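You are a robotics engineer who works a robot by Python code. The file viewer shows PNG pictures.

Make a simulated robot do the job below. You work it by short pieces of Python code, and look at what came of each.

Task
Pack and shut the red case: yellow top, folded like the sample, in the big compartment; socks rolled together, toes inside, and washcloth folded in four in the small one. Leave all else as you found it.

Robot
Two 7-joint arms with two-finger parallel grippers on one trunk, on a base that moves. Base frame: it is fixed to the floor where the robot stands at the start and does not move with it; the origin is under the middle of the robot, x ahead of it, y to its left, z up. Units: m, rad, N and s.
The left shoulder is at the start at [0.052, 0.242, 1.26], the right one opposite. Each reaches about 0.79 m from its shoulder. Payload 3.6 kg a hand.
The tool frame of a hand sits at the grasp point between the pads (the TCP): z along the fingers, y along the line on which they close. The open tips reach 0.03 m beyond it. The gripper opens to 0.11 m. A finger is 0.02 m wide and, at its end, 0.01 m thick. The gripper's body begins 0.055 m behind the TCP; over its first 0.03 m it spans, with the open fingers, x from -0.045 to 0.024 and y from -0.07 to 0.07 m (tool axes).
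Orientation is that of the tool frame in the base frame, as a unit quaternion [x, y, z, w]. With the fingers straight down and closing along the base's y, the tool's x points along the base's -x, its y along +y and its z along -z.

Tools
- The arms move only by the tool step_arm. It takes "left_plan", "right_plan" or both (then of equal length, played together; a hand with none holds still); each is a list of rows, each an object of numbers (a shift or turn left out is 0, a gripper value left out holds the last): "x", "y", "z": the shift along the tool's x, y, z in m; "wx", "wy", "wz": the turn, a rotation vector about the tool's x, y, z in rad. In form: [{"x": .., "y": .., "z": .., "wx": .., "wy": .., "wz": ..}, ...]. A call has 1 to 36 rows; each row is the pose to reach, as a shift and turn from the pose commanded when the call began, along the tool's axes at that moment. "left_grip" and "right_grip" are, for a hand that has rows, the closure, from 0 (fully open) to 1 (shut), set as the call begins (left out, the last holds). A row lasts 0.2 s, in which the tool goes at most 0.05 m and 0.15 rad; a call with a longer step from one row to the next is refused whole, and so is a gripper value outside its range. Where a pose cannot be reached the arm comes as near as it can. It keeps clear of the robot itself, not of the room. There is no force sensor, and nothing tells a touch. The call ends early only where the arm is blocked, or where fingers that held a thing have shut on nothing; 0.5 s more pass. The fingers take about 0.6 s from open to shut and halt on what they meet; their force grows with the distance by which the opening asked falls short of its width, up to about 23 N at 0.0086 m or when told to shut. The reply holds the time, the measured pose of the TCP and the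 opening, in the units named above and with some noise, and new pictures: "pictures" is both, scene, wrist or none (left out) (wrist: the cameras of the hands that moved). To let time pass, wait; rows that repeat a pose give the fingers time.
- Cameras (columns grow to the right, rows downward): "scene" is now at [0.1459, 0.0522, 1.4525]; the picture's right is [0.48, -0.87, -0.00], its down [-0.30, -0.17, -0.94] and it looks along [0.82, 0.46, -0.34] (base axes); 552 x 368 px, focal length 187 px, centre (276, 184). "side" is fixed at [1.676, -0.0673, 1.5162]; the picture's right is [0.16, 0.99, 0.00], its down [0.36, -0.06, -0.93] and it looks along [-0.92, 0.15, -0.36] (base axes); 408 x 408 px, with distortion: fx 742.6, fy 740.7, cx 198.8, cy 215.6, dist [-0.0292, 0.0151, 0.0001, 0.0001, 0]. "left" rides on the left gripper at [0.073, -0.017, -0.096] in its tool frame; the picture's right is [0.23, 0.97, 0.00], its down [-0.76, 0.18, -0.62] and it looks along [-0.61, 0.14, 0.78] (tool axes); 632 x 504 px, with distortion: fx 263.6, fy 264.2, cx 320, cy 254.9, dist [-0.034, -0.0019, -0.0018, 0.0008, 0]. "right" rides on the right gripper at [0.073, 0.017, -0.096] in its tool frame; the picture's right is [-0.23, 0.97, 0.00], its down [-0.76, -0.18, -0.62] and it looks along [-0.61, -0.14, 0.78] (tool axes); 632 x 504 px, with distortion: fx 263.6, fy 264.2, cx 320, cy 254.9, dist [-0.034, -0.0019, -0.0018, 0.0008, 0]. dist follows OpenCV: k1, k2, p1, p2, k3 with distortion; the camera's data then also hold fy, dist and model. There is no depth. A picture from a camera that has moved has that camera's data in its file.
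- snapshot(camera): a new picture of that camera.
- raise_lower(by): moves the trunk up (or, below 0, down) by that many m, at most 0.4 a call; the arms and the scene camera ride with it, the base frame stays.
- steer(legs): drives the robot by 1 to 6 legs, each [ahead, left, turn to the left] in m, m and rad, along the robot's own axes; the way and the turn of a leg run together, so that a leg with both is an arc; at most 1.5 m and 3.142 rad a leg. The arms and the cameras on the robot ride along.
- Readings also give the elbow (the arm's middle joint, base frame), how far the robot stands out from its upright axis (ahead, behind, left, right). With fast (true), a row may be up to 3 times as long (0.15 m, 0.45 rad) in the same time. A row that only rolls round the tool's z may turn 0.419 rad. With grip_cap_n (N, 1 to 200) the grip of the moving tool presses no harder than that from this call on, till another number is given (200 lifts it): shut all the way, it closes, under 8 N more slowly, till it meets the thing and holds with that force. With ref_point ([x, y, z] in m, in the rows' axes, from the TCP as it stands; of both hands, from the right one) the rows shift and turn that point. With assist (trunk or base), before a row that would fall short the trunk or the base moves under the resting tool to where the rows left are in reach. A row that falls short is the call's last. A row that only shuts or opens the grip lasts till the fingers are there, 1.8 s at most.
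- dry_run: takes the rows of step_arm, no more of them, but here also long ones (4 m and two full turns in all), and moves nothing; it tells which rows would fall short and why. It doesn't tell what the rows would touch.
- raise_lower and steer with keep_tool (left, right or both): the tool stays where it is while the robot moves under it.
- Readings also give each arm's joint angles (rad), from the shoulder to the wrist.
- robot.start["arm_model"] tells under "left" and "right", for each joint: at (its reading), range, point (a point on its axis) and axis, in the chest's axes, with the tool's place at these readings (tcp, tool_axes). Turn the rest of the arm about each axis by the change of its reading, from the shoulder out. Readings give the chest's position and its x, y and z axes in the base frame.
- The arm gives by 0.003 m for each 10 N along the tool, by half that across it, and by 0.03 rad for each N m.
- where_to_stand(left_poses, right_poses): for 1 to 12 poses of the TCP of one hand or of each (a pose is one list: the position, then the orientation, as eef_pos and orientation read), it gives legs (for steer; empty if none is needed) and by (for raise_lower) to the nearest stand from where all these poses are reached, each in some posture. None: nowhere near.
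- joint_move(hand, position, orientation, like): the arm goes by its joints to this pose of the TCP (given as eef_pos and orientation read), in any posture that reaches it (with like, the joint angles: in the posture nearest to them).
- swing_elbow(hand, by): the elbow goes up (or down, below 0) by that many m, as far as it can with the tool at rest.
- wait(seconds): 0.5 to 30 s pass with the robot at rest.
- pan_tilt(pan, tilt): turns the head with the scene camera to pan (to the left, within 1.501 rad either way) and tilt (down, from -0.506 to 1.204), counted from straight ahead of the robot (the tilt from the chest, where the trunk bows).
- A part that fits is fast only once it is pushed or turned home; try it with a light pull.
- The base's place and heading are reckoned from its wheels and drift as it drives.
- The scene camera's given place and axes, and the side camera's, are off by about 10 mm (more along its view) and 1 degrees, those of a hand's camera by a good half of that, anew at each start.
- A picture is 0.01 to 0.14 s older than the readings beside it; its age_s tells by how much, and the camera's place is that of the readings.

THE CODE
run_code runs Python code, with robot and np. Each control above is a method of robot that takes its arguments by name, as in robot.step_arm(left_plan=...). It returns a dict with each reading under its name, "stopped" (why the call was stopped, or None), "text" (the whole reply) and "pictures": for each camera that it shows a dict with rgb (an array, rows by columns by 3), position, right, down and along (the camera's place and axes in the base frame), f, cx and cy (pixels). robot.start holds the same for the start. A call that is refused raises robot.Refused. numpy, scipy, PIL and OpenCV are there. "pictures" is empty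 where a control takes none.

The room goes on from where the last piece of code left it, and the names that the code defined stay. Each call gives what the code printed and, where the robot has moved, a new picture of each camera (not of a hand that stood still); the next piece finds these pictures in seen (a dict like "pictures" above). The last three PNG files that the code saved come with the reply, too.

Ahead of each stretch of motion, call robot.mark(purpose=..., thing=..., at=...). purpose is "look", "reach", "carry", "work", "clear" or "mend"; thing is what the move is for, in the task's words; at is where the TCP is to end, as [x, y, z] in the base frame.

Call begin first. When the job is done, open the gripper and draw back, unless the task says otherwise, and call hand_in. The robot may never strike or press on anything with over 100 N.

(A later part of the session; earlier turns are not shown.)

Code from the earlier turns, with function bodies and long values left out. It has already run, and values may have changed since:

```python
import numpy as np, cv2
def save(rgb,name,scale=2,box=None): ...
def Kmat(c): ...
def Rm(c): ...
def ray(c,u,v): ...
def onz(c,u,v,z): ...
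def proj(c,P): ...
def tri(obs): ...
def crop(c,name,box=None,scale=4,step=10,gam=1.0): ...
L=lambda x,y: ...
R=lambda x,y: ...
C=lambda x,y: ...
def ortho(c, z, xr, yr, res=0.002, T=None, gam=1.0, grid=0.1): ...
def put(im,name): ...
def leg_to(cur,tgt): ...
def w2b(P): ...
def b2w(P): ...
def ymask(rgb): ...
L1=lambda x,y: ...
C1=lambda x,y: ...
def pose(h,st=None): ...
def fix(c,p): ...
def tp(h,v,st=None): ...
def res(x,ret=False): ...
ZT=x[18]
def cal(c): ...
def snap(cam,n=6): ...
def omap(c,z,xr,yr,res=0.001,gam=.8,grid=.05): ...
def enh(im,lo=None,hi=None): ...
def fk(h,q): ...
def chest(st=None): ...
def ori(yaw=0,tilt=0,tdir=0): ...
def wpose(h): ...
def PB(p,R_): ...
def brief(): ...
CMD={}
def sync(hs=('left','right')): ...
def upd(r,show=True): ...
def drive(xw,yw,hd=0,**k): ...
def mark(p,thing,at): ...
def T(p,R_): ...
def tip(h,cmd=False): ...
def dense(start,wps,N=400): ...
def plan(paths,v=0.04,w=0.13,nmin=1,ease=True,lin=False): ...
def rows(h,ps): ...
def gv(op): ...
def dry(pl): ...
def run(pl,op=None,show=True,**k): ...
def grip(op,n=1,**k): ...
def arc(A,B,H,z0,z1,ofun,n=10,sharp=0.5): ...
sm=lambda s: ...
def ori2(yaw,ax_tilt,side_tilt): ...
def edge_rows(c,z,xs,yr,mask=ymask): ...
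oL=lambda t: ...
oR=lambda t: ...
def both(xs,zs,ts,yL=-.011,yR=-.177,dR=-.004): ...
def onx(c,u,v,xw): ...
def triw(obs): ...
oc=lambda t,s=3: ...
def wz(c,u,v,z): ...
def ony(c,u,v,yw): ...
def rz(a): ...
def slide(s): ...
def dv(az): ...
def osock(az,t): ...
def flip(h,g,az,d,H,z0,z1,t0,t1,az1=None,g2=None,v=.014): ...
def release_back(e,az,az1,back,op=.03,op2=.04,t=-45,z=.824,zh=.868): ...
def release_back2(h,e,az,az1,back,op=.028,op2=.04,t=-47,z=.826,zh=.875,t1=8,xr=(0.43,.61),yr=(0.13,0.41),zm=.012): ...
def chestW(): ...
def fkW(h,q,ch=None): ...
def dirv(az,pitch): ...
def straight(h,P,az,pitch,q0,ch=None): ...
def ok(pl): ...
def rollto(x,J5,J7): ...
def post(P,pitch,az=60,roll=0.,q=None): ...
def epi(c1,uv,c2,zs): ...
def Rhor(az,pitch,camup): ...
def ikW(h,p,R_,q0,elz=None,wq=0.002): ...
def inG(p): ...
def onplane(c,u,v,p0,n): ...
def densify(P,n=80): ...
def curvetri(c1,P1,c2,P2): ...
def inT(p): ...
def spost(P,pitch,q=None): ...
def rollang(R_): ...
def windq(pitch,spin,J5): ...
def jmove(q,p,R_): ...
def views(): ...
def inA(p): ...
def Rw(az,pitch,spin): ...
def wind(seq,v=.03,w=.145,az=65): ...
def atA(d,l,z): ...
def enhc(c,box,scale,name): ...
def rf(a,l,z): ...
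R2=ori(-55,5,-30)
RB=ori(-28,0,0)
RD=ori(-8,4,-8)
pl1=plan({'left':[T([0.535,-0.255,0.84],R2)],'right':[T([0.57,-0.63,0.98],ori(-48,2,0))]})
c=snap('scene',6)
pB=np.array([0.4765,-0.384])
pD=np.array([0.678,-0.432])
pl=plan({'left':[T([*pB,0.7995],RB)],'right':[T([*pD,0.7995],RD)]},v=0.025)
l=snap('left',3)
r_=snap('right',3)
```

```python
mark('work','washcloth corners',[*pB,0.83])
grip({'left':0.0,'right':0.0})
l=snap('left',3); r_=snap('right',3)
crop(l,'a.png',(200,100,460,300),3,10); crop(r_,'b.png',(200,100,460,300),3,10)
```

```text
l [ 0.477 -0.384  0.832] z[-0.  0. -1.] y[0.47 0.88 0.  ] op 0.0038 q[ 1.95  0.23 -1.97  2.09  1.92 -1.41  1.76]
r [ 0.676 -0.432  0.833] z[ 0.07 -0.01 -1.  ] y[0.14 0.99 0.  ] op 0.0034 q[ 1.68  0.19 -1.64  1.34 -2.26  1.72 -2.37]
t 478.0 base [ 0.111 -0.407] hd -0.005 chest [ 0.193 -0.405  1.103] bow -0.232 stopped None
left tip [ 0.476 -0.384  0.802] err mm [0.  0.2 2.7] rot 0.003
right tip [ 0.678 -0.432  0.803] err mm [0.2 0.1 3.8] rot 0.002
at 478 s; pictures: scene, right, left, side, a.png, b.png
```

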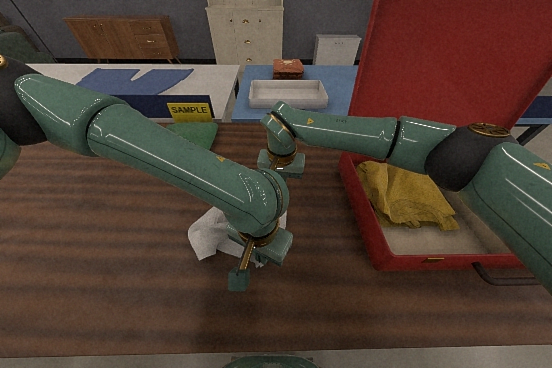

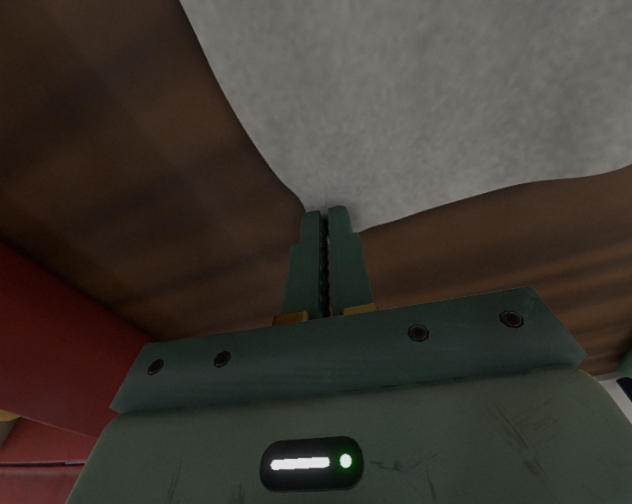

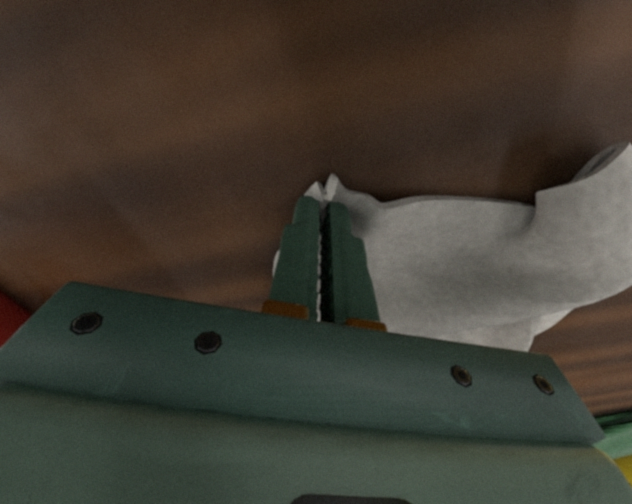

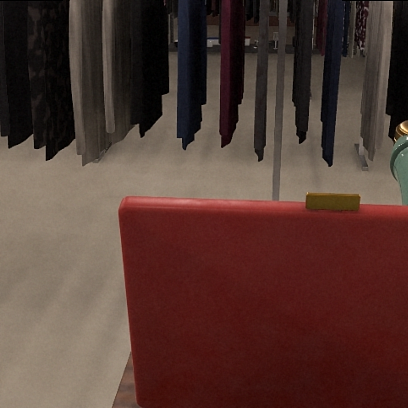

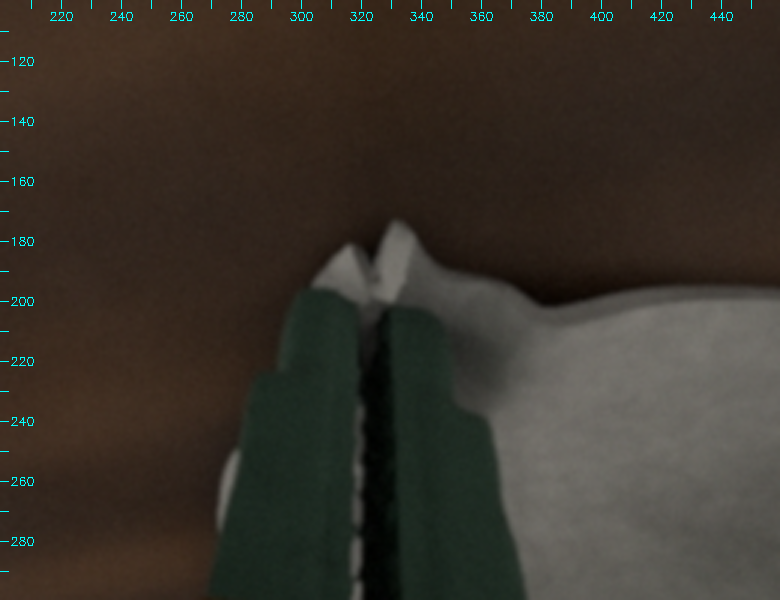

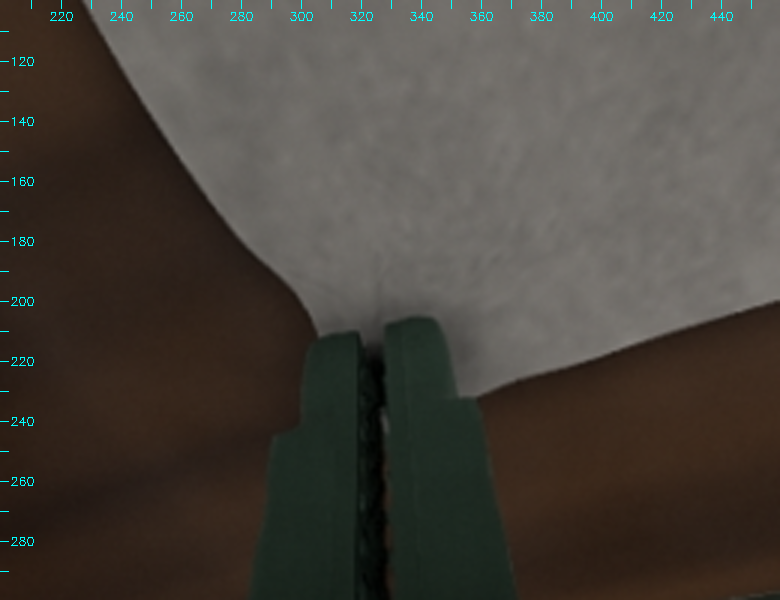

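```python
def pair(cx,cy,z,az,d,RL,RR):
    u=np.array([np.cos(np.radians(az)),np.sin(np.radians(az))]); m=np.array([cx,cy])
    return T([*(m-u*d/2),z],RL),T([*(m+u*d/2),z],RR)
W=[pair(0.577,-0.405,0.84,-15,0.208,ori(-28),ori(-10,4,-8)),
   pair(0.565,-0.38,0.95,-42,0.214,ori(-48),ori(-40,2,0)),
   pair(0.545,-0.365,1.04,-72,0.218,ori(-74),ori(-72)),
   pair(0.53,-0.36,1.09,-90,0.22,ori(-90),ori(-90))]
pl=plan({'left':[w[0] for w in W],'right':[w[1] for w in W]})
ok(pl)
```

```text
DRY 13 left hand would fall short: row 13 (row 13: joint 5 at its end (1 is at the shoulder); short by 0.007 m and 0.035 rad; another posture of the arm reaches the last pose; with assist the robot looks for a place from which the rows are in reach)
at 478 s; pictures: scene, side
```

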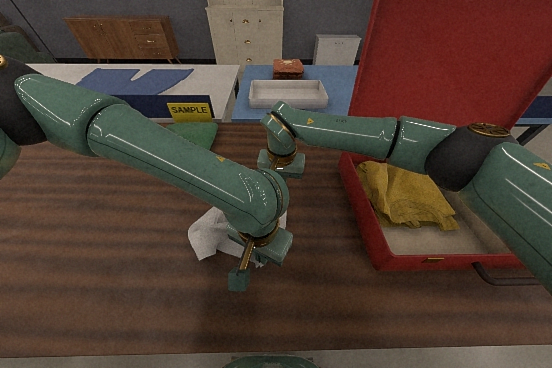

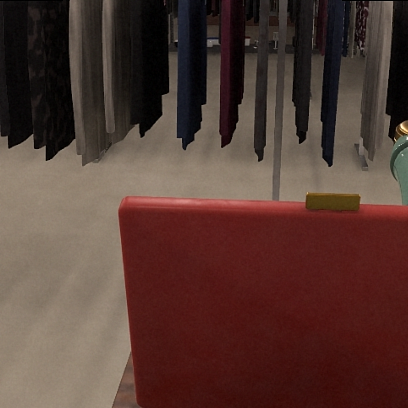

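```python
W=[pair(0.577,-0.405,0.84,-15,0.208,ori(-28),ori(-10,4,-8)),
   pair(0.565,-0.38,0.95,-42,0.214,ori(-48,5,30),ori(-40,6,20)),
   pair(0.545,-0.365,1.035,-72,0.218,ori(-74,14,12),ori(-72,14,12)),
   pair(0.53,-0.36,1.085,-90,0.22,ori(-90,22,0),ori(-90,22,0))]
pl=plan({'left':[w[0] for w in W],'right':[w[1] for w in W]})
r=robot.dry_run(**{h+'_plan':rows(h,ps) for h,ps in pl.items()}); print(r['text'][:300])
if 'every row' in r['text']:
    mark('work','washcloth',[0.52,-0.25,1.11])
    run(pl)
    c=snap('scene',6); crop(c,'a.png',None,2,20)
```

```text
every row is in reach
STOPPED stopped in row 4 (right hand): the held thing left the tool; the commanded pose is now the measured one t: 479.2
left_eef_pos: [0.6757, 0.8114, 0.9151]
left_orientation: [0.422, 0.907, 0.012, 0.009]
left_opening: 0.0034
left_joint angles: [2.154, 0.342, -1.861, 2.199, 2.168, -1.513, 1.62]
left_elbow: [0.769, 1.0669, 1.192]
right_eef_pos: [0.8398, 0.6863, 0.9141]
right_orientation: [0.302, 0.953, 0.004
l [ 0.478 -0.358  0.915] z[ 0.02  0.02 -1.  ] y[0.58 0.82 0.03] op 0.0034 q[ 2.15  0.34 -1.86  2.2   2.17 -1.51  1.62]
r [ 0.669 -0.437  0.914] z[ 0.08  0.   -1.  ] y[0.35 0.94 0.03] op 0.0000 q[ 1.81  0.24 -1.55  1.45 -2.25  1.89 -2.19]
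t 479.2 base [ 0.111 -0.407] hd -0.005 chest [ 0.195 -0.406  1.102] bow -0.235 stopped stopped in row 4 (right hand): the held thing left the tool; the commanded pose is now the measured one
left tip [ 0.479 -0.357  0.885] err mm [ -40.3 -107.8 -197.7] rot 1.015
right tip [ 0.671 -0.437  0.884] err mm [ 150.2   32.9 -198.7] rot 1.246
at 479 s; pictures: scene, right, left, side, a.png
```

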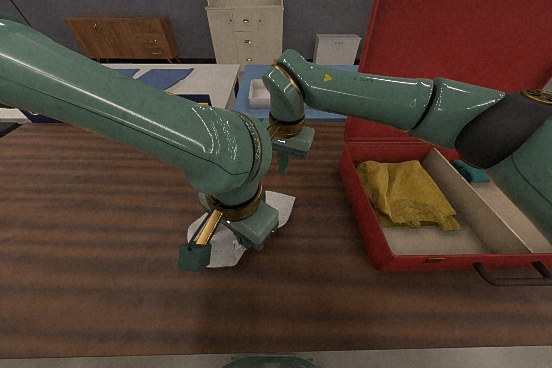

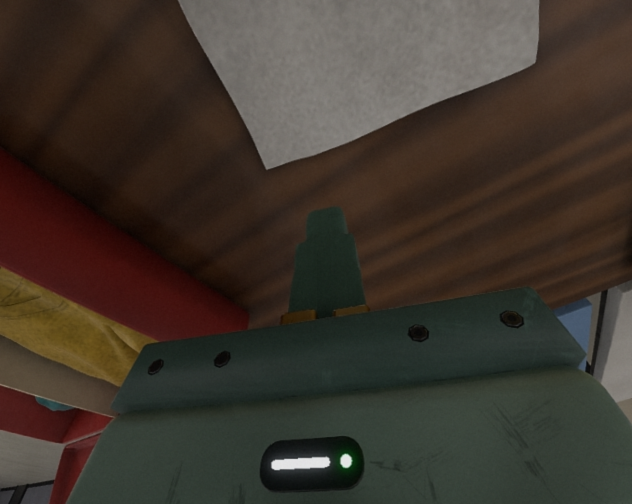

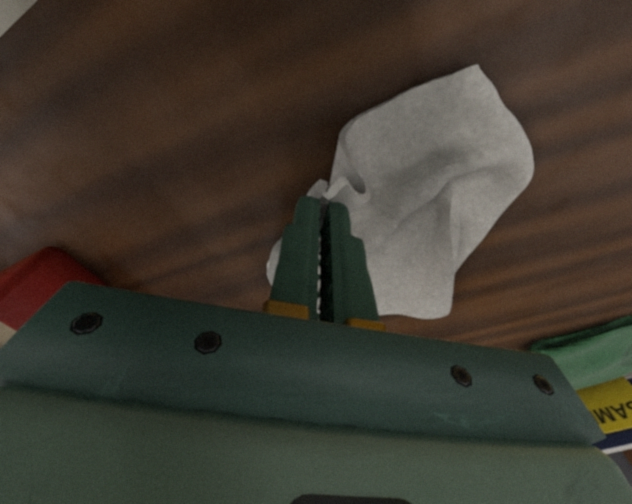

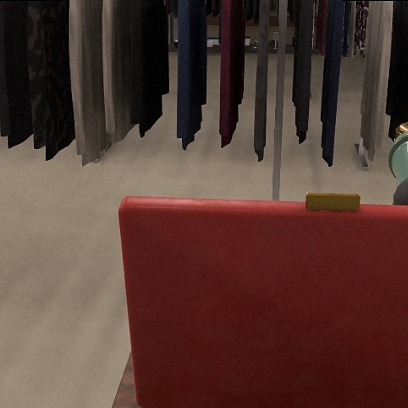

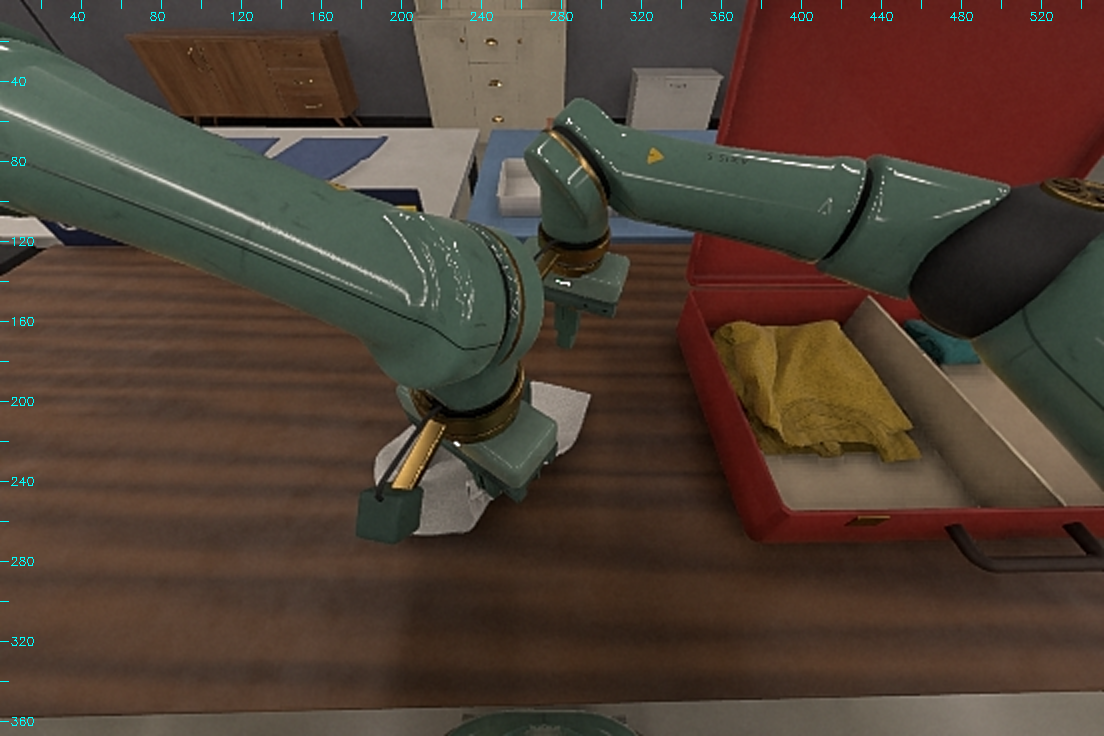

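```python
r_=snap('right',6); l=snap('left',4)
crop(r_,'b.png',(140,0,560,300),3,10)
print('D',wz(r_,267,169,ZT+.002),wz(r_,350,138,ZT+.002),wz(r_,215,65,ZT+.002),wz(c,294.5,197,ZT+.002))
put(omap(r_,ZT+0.002,(0.5,0.75),(-0.55,-0.25),0.0004),'c.png')
```

```text
D [ 0.65  -0.475  0.801] [ 0.668 -0.407  0.801] [ 0.578 -0.455  0.801] [ 0.647 -0.471  0.801]
at 479 s; pictures: b.png, c.png
```

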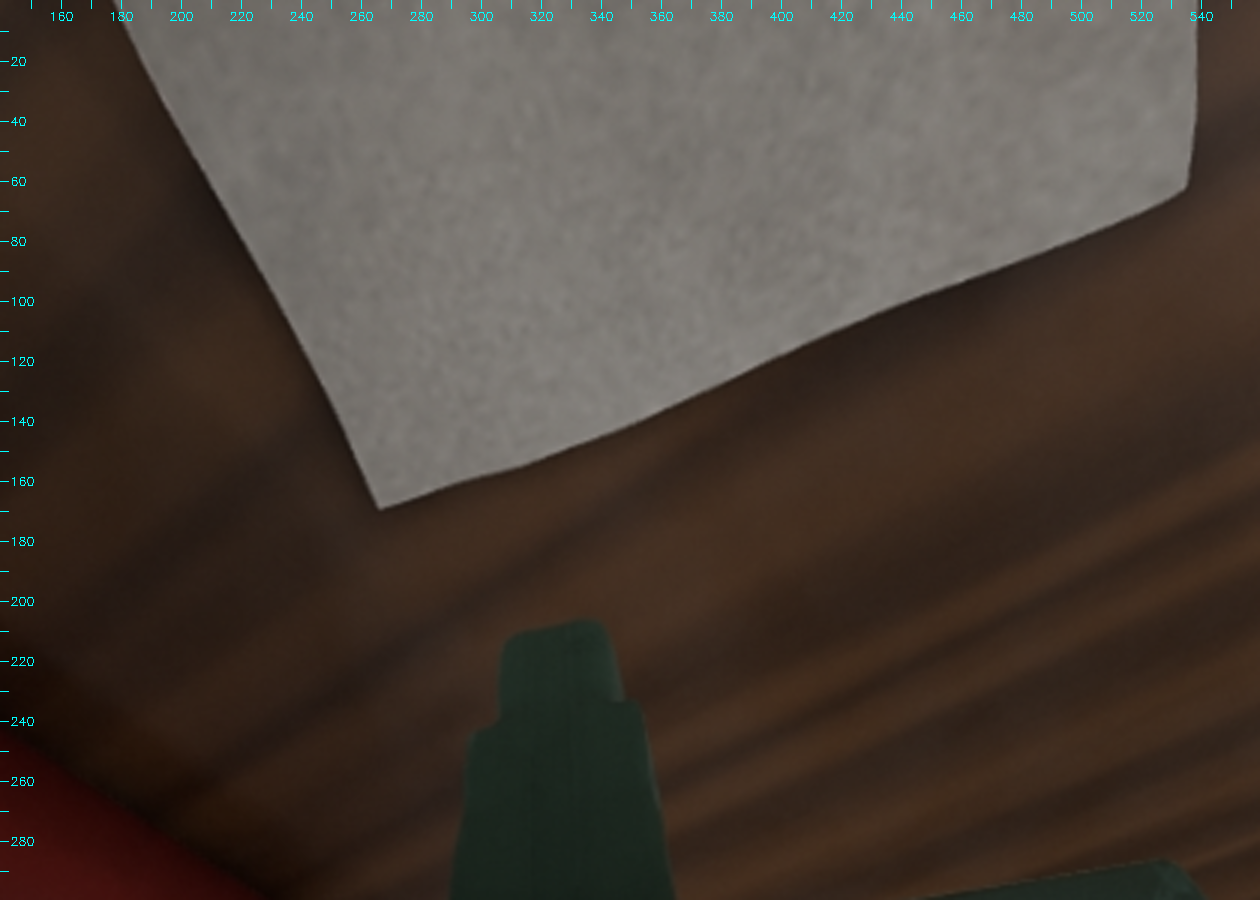

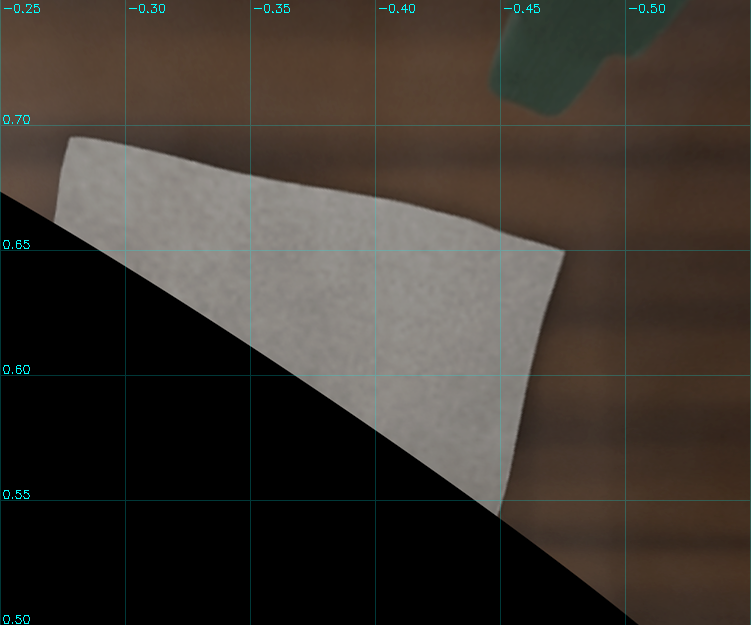

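```python
pD=np.array([0.645,-0.4475]); RD=ori(-18)
pl=plan({'right':[T([0.652,-0.445,0.845],RD),T([*pD,0.7995],RD)]},v=0.025)
mark('mend','washcloth corner',[*pD,0.83])
run(pl,{'right':0.038})
r_=snap('right',3); crop(r_,'a.png',(200,100,460,300),3,10)
grip({'right':0.0})
r_=snap('right',3); crop(r_,'b.png',(200,100,460,300),3,10)
```

```text
l [ 0.477 -0.358  0.916] z[ 0.02  0.02 -1.  ] y[0.57 0.82 0.03] op 0.0034 q[ 2.15  0.34 -1.86  2.2   2.17 -1.51  1.62]
r [ 0.645 -0.447  0.833] z[ 0.  0. -1.] y[0.31 0.95 0.  ] op 0.0380 q[ 1.66  0.27 -1.61  1.48 -2.26  1.78 -2.17]
t 480.8 base [ 0.111 -0.407] hd -0.005 chest [ 0.194 -0.406  1.102] bow -0.234 stopped None
right tip [ 0.645 -0.447  0.803] err mm [-0.4  0.4  3.1] rot 0.002
l [ 0.477 -0.358  0.916] z[ 0.02  0.02 -1.  ] y[0.57 0.82 0.03] op 0.0034 q[ 2.15  0.34 -1.86  2.2   2.17 -1.51  1.62]
r [ 0.644 -0.447  0.833] z[ 0.  0. -1.] y[0.31 0.95 0.  ] op 0.0046 q[ 1.66  0.28 -1.61  1.49 -2.26  1.78 -2.17]
t 482.1 base [ 0.111 -0.407] hd -0.005 chest [ 0.194 -0.406  1.102] bow -0.234 stopped None
right tip [ 0.644 -0.447  0.803] err mm [-0.7  0.8  3.2] rot 0.006
at 482 s; pictures: scene, right, side, a.png, b.png
```

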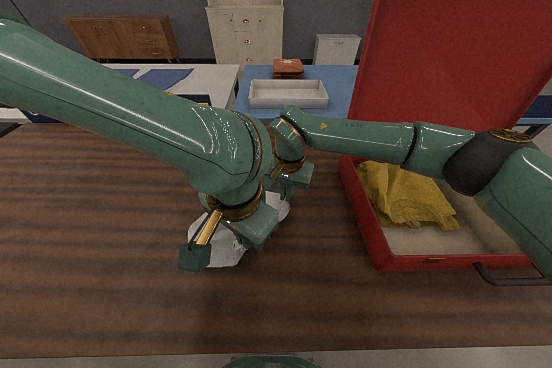

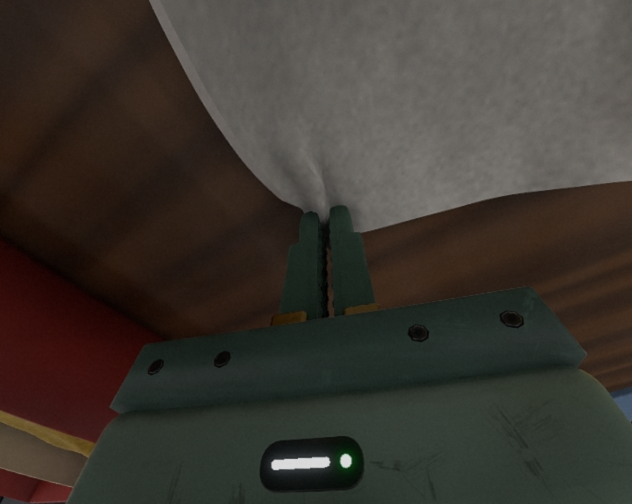

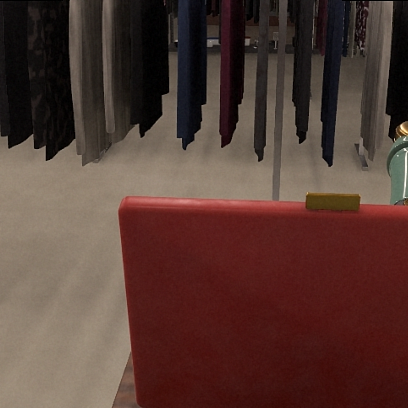

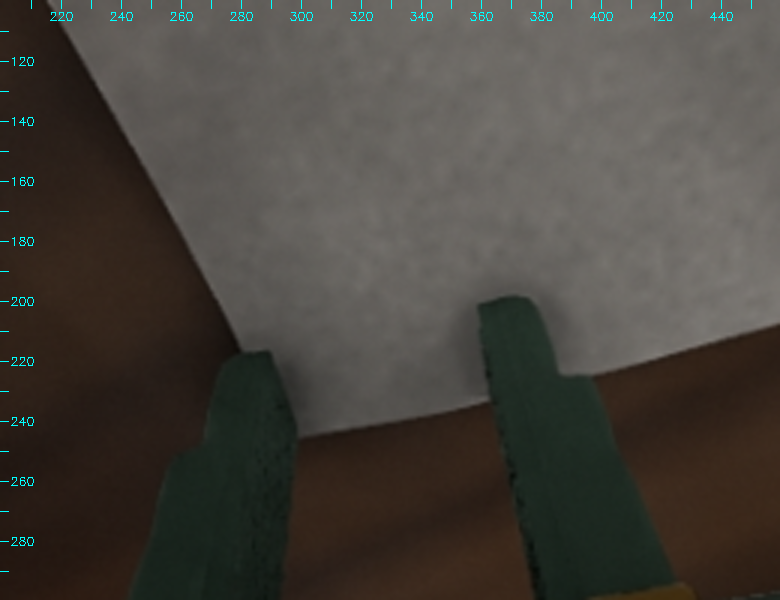

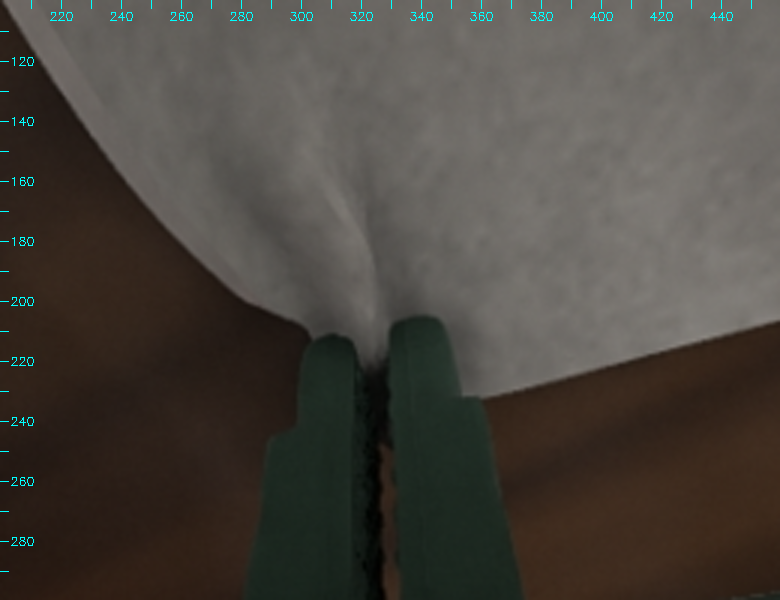

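```python
W=[(T([0.478,-0.357,0.895],ori(-36)),T([0.646,-0.448,0.84],ori(-20))),
   pair(0.56,-0.385,0.95,-45,0.207,ori(-50,5,30),ori(-42,6,20)),
   pair(0.545,-0.365,1.035,-72,0.212,ori(-74,14,12),ori(-72,14,12)),
   pair(0.53,-0.36,1.085,-90,0.215,ori(-90,22,0),ori(-90,22,0))]
pl=plan({'left':[w[0] for w in W],'right':[w[1] for w in W]},v=0.032,w=0.11)
r=robot.dry_run(**{h+'_plan':rows(h,ps) for h,ps in pl.items()}); print(r['text'][:300])
if 'every row' in r['text']:
    mark('work','washcloth',[0.52,-0.25,1.11])
    run(pl)
    c=snap('scene',6); crop(c,'a.png',None,2,20)
```

```text
every row is in reach
l [ 0.517 -0.254  1.112] z[ 0.38  0.   -0.93] y[ 0.93 -0.    0.38] op 0.0029 q[ 2.45  0.76 -1.51  2.25  2.53 -2.01  0.6 ]
r [ 0.519 -0.468  1.113] z[ 0.38  0.   -0.93] y[0.93 0.   0.38] op 0.0042 q[ 2.16  0.39 -1.22  2.09 -2.34  2.4  -0.77]
t 486.3 base [ 0.111 -0.407] hd -0.005 chest [ 0.195 -0.406  1.101] bow -0.236 stopped None
left tip [ 0.529 -0.254  1.085] err mm [-1.5 -1.2 -0.5] rot 0.004
right tip [ 0.53  -0.468  1.085] err mm [-0.2 -0.1  0.3] rot 0.005
at 488 s; pictures: scene, right, left, side, a.png
```

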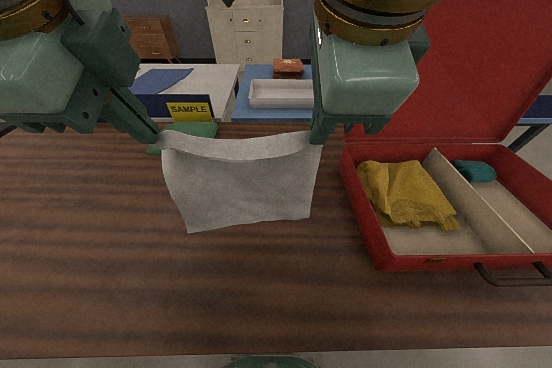

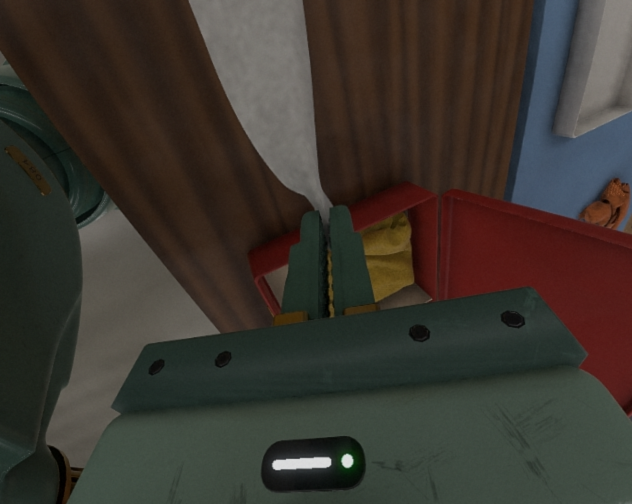

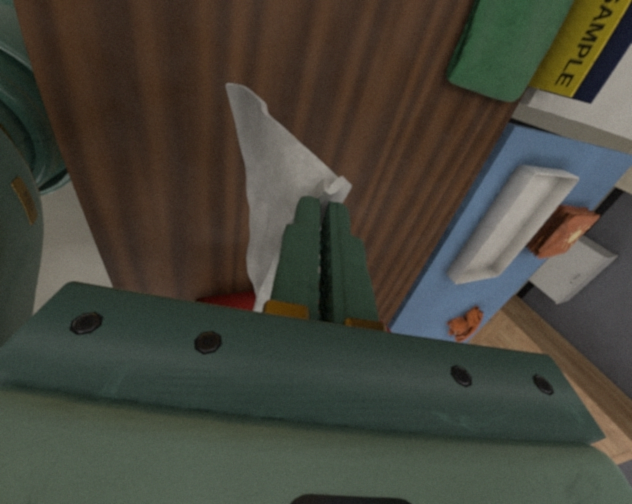

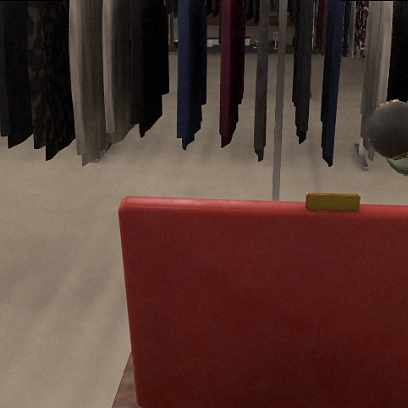

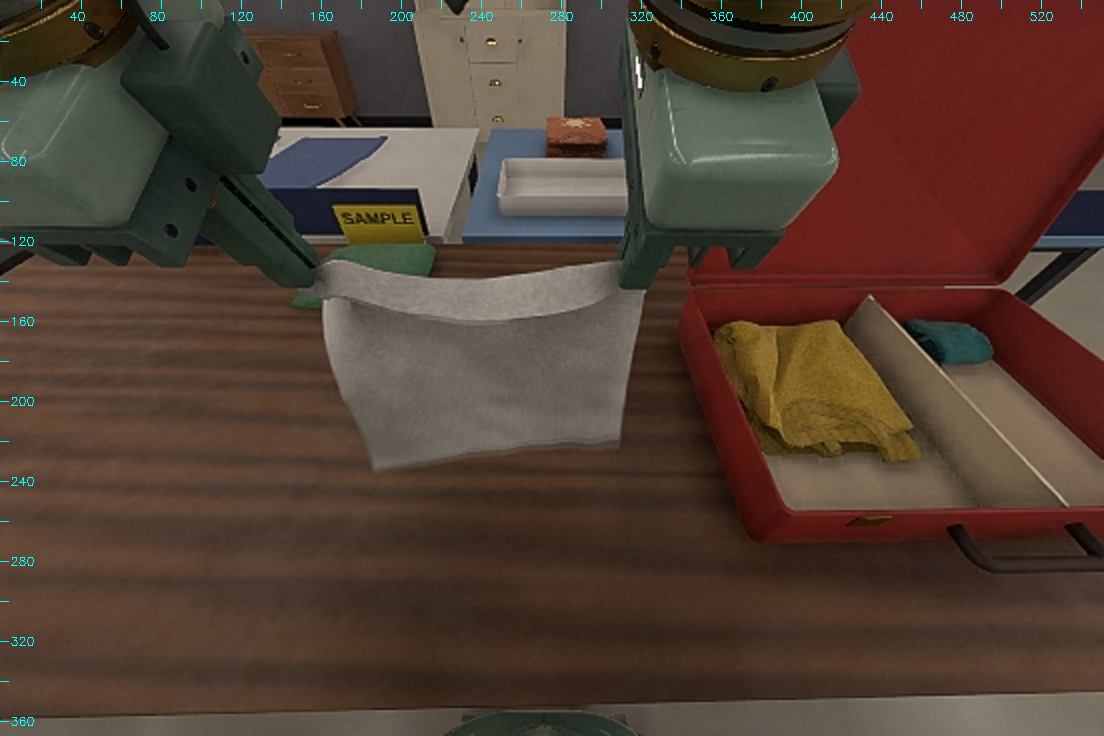

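```python
c=snap('scene',8); l=snap('left',4); r_=snap('right',4)
crop(c,'a.png',(140,110,340,250),6,10)
crop(l,'b.png',(200,60,380,240),5,10)
print(triw([(c,187,234),(l,228,84)]))
for x in (0.52,0.53,0.54): print(x,onx(c,187,234,x),onx(c,309.5,221,x))
```

```text
(array([ 0.506, -0.234,  0.86 ]), [array([ 0.6, -0.7]), array([-1.4, -1.2])])
0.52 [ 0.52  -0.218  0.829] [ 0.52  -0.486  0.887]
0.53 [ 0.53  -0.208  0.809] [ 0.53  -0.489  0.87 ]
0.54 [ 0.54  -0.198  0.789] [ 0.54  -0.493  0.853]
at 490 s; pictures: a.png, b.png
```

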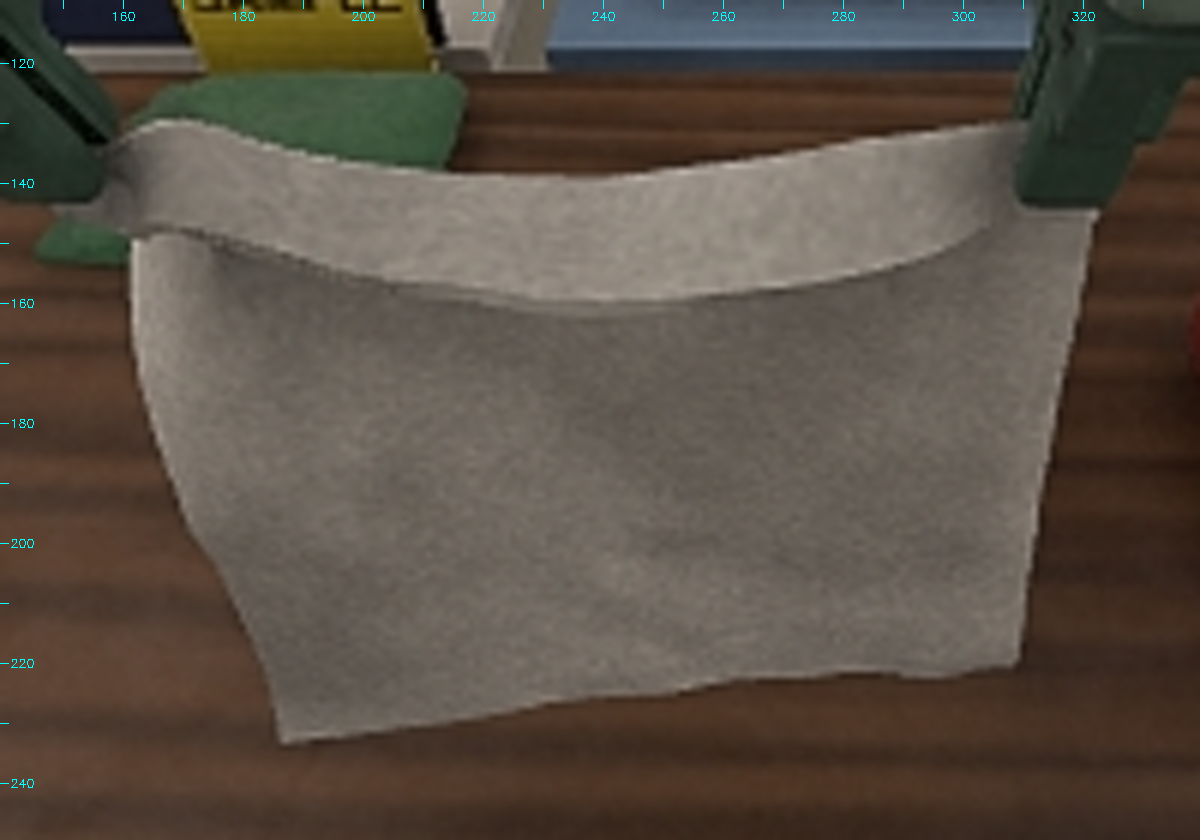

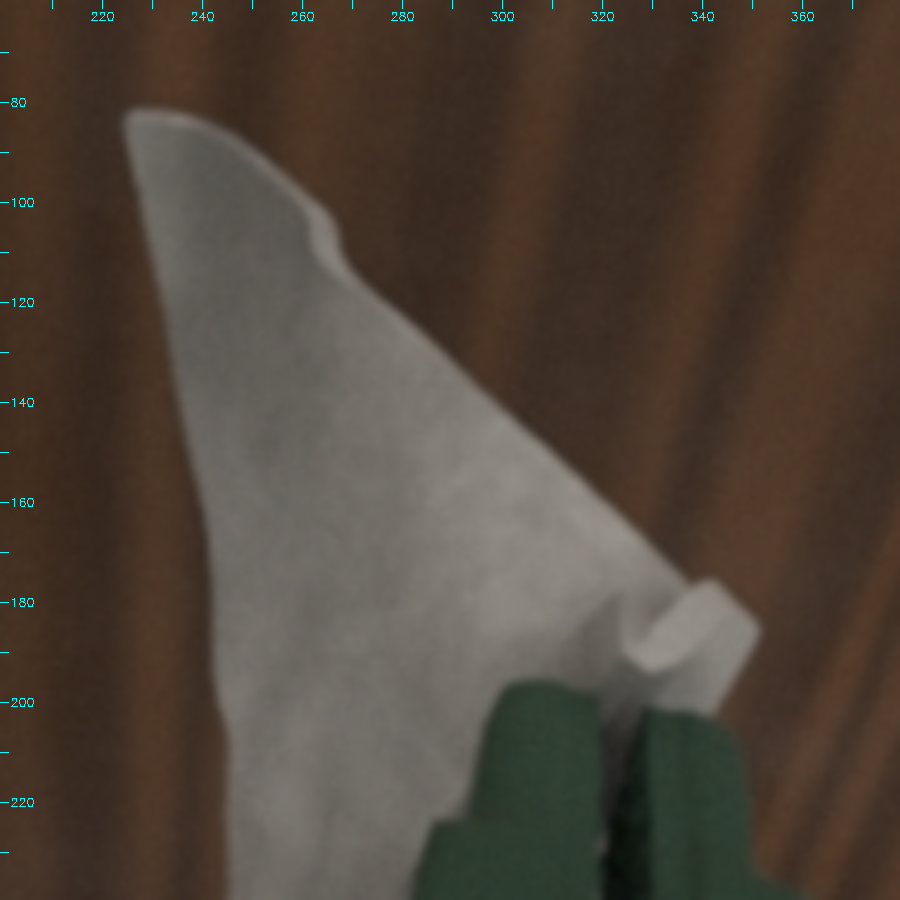

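```python
W=[pair(0.538,-0.36,1.035,-90,0.219,ori(-90,18,0),ori(-90,18,0)),
   pair(0.59,-0.36,0.98,-90,0.222,ori(-90,14,0),ori(-90,14,0)),
   pair(0.675,-0.36,0.905,-90,0.224,ori(-90,10,0),ori(-90,10,0))]
pl=plan({'left':[w[0] for w in W],'right':[w[1] for w in W]},v=0.028,w=0.11)
mark('work','washcloth',[0.67,-0.25,0.935])
run(pl)
c=snap('scene',8); crop(c,'a.png',(160,120,360,270),6,10)
put(omap(c,ZT+0.002,(0.45,0.8),(-0.55,-0.15),0.0005),'c.png')
```

```text
l [ 0.669 -0.248  0.935] z[ 0.18  0.   -0.98] y[0.98 0.   0.18] op 0.0029 q[ 1.84  0.64 -1.54  1.75  2.04 -1.87  0.14]
r [ 0.67  -0.472  0.935] z[ 0.18 -0.   -0.98] y[0.98 0.   0.18] op 0.0040 q[ 1.76  0.36 -1.43  1.61 -2.44  2.   -1.01]
t 492.9 base [ 0.111 -0.407] hd -0.005 chest [ 0.195 -0.406  1.102] bow -0.235 stopped None
left tip [ 0.674 -0.248  0.905] err mm [-0.7 -0.4 -0. ] rot 0.005
right tip [ 0.675 -0.472  0.905] err mm [-0.2 -0.   0.3] rot 0.007
at 493 s; pictures: scene, right, left, side, a.png, c.png
```

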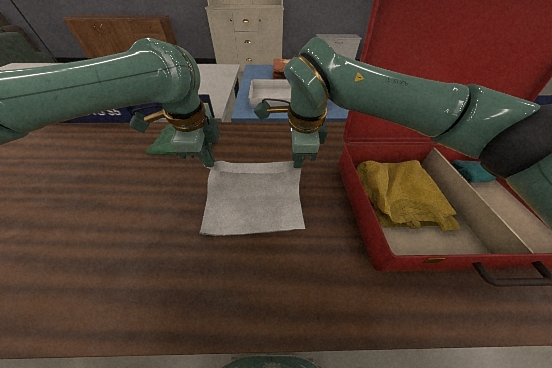

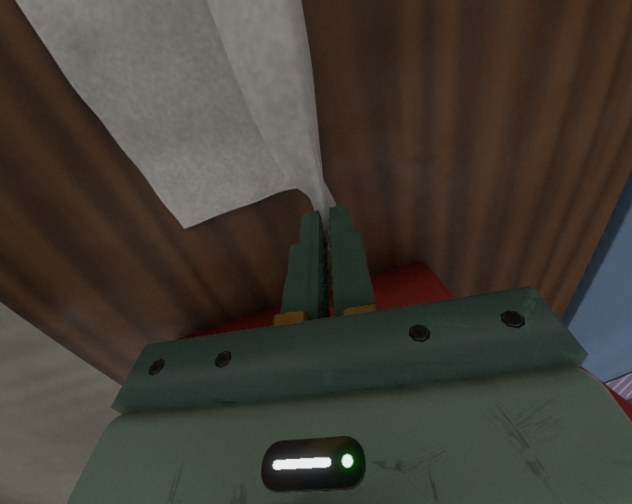

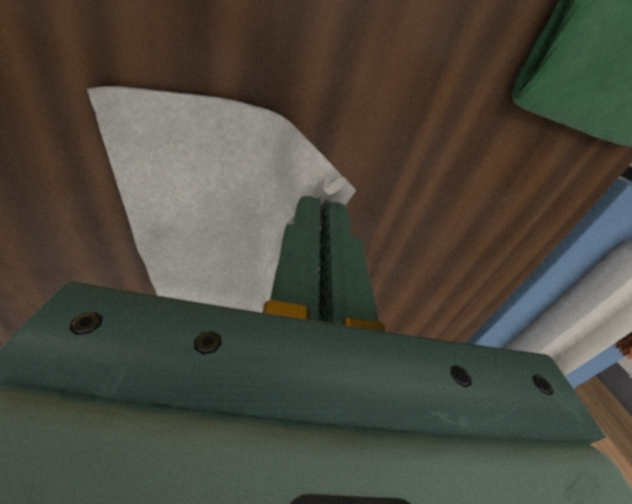

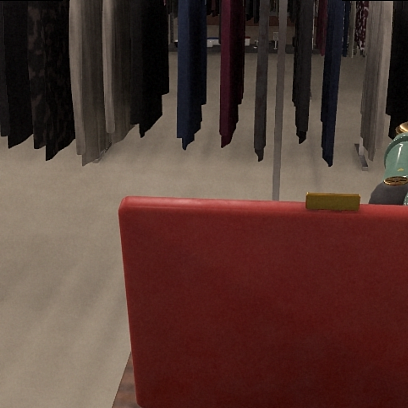

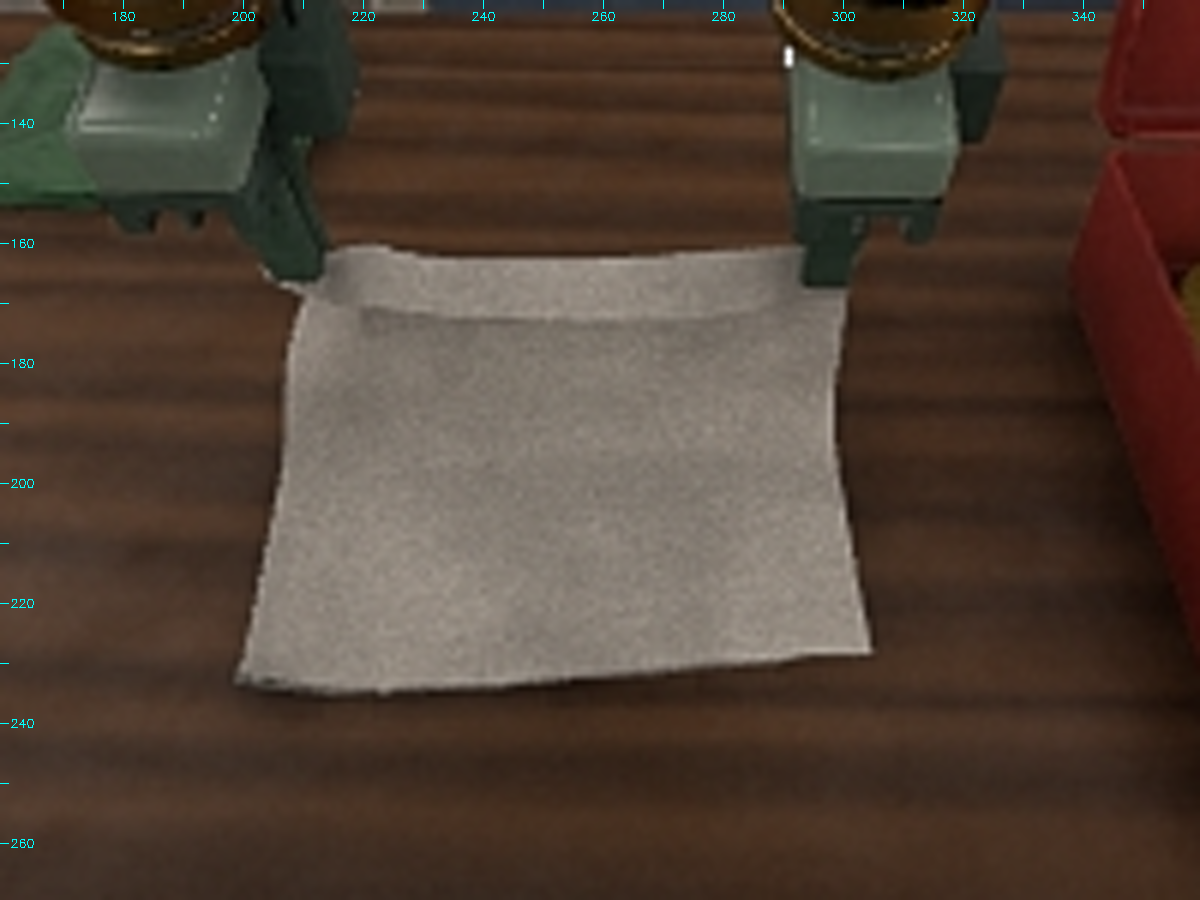

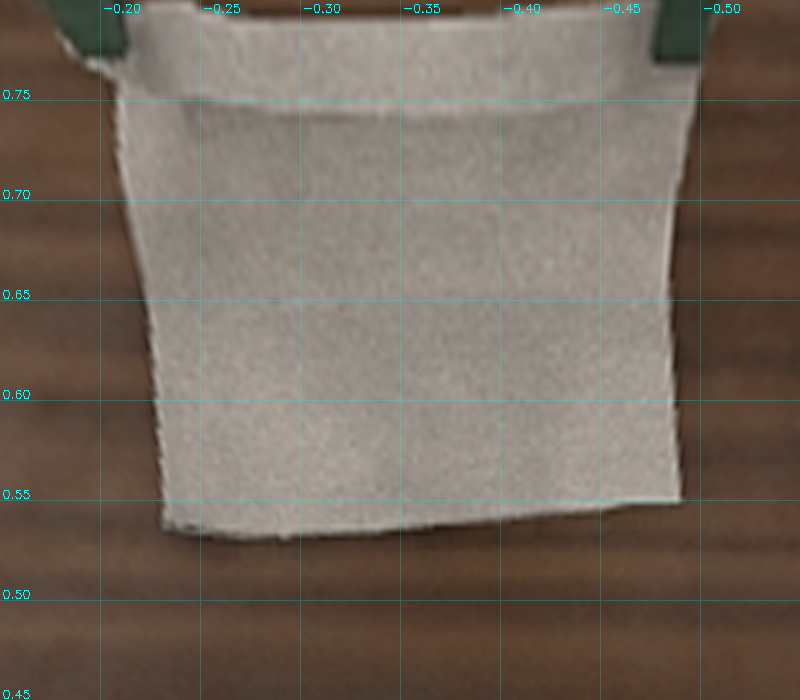

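```python
l=snap('left',4); r_=snap('right',4)
print('L',wz(l,88,89,ZT+.002),wz(c,198.5,233.5,ZT+.002),triw([(l,88,89),(c,198.5,233.5)]))
print('R',wz(r_,185,228,ZT+.002),wz(c,304.7,228.3,ZT+.002),triw([(r_,185,228),(c,304.7,228.3)]))
crop(l,'a.png',(70,60,380,260),4,10)
crop(r_,'b.png',(160,100,400,260),5,10)
```

```text
L [ 0.53  -0.232  0.801] [ 0.535 -0.231  0.801] (array([ 0.532, -0.232,  0.806]), [array([1.4, 1.6]), array([-0.4,  0.2])])
R [ 0.55  -0.494  0.801] [ 0.549 -0.49   0.801] (array([ 0.55 , -0.492,  0.801]), [array([-1.3, -1.7]), array([ 0.7, -0.3])])
at 493 s; pictures: a.png, b.png
```

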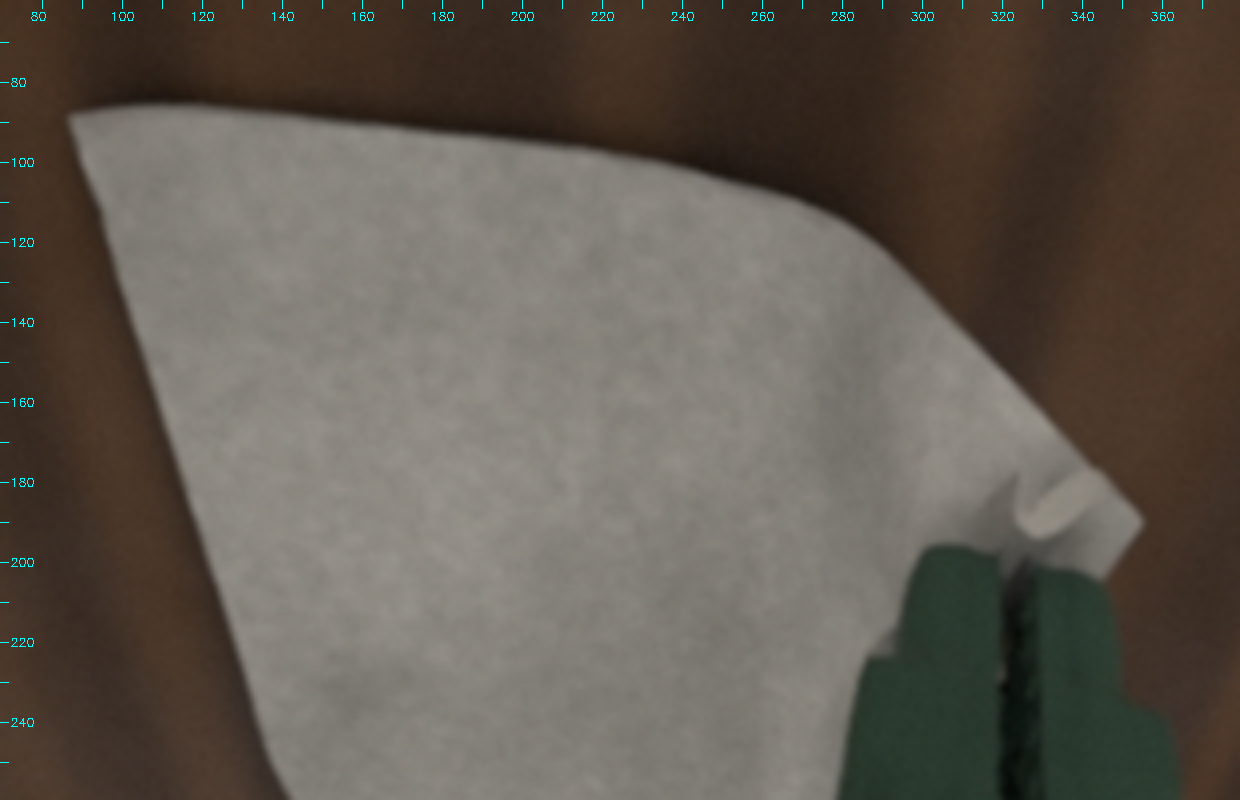

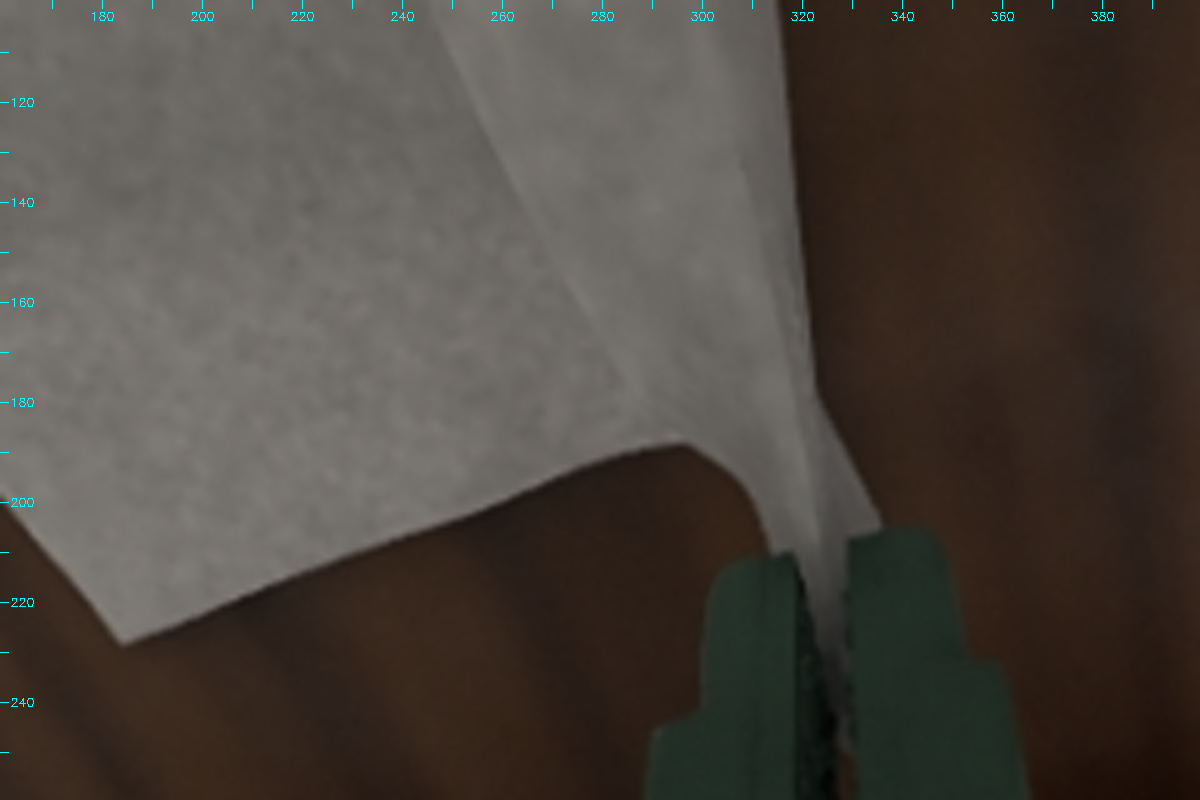

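```python
def hl(xl,xr,z,t,yaw=-90,yl=-0.248,yr=-0.473): return T([xl,yl,z],ori(yaw,t,yaw+90)),T([xr,yr,z],ori(yaw,t,yaw+90))
W=[hl(0.64,0.648,0.90,6,-89),hl(0.59,0.608,0.872,-2,-87),hl(0.560,0.583,0.835,-8,-86)]
pl=plan({'left':[w[0] for w in W],'right':[w[1] for w in W]},v=0.022,w=0.1)
mark('work','washcloth',[0.56,-0.248,0.865])
run(pl)
c=snap('scene',6); l=snap('left',4); r_=snap('right',4)
crop(l,'a.png',(140,60,520,300),3,10)
crop(r_,'b.png',(140,20,520,300),3,10)
crop(c,'c.png',(170,150,340,260),6,10)
```

```text
l [ 0.563 -0.248  0.865] z[-0.14 -0.01 -0.99] y[ 0.99  0.07 -0.14] op 0.0027 q[ 1.76  0.71 -1.66  1.95  2.2  -1.83  0.31]
r [ 0.586 -0.472  0.865] z[-0.14 -0.01 -0.99] y[ 0.99  0.07 -0.14] op 0.0042 q[ 1.61  0.39 -1.46  1.7  -2.31  2.07 -1.03]
t 495.0 base [ 0.111 -0.407] hd -0.005 chest [ 0.195 -0.406  1.101] bow -0.235 stopped None
left tip [ 0.559 -0.249  0.835] err mm [-1.1 -0.7 -0.2] rot 0.003
right tip [ 0.582 -0.473  0.835] err mm [-0.7  0.5  0.1] rot 0.002
at 495 s; pictures: scene, right, left, side, a.png, b.png, c.png
```

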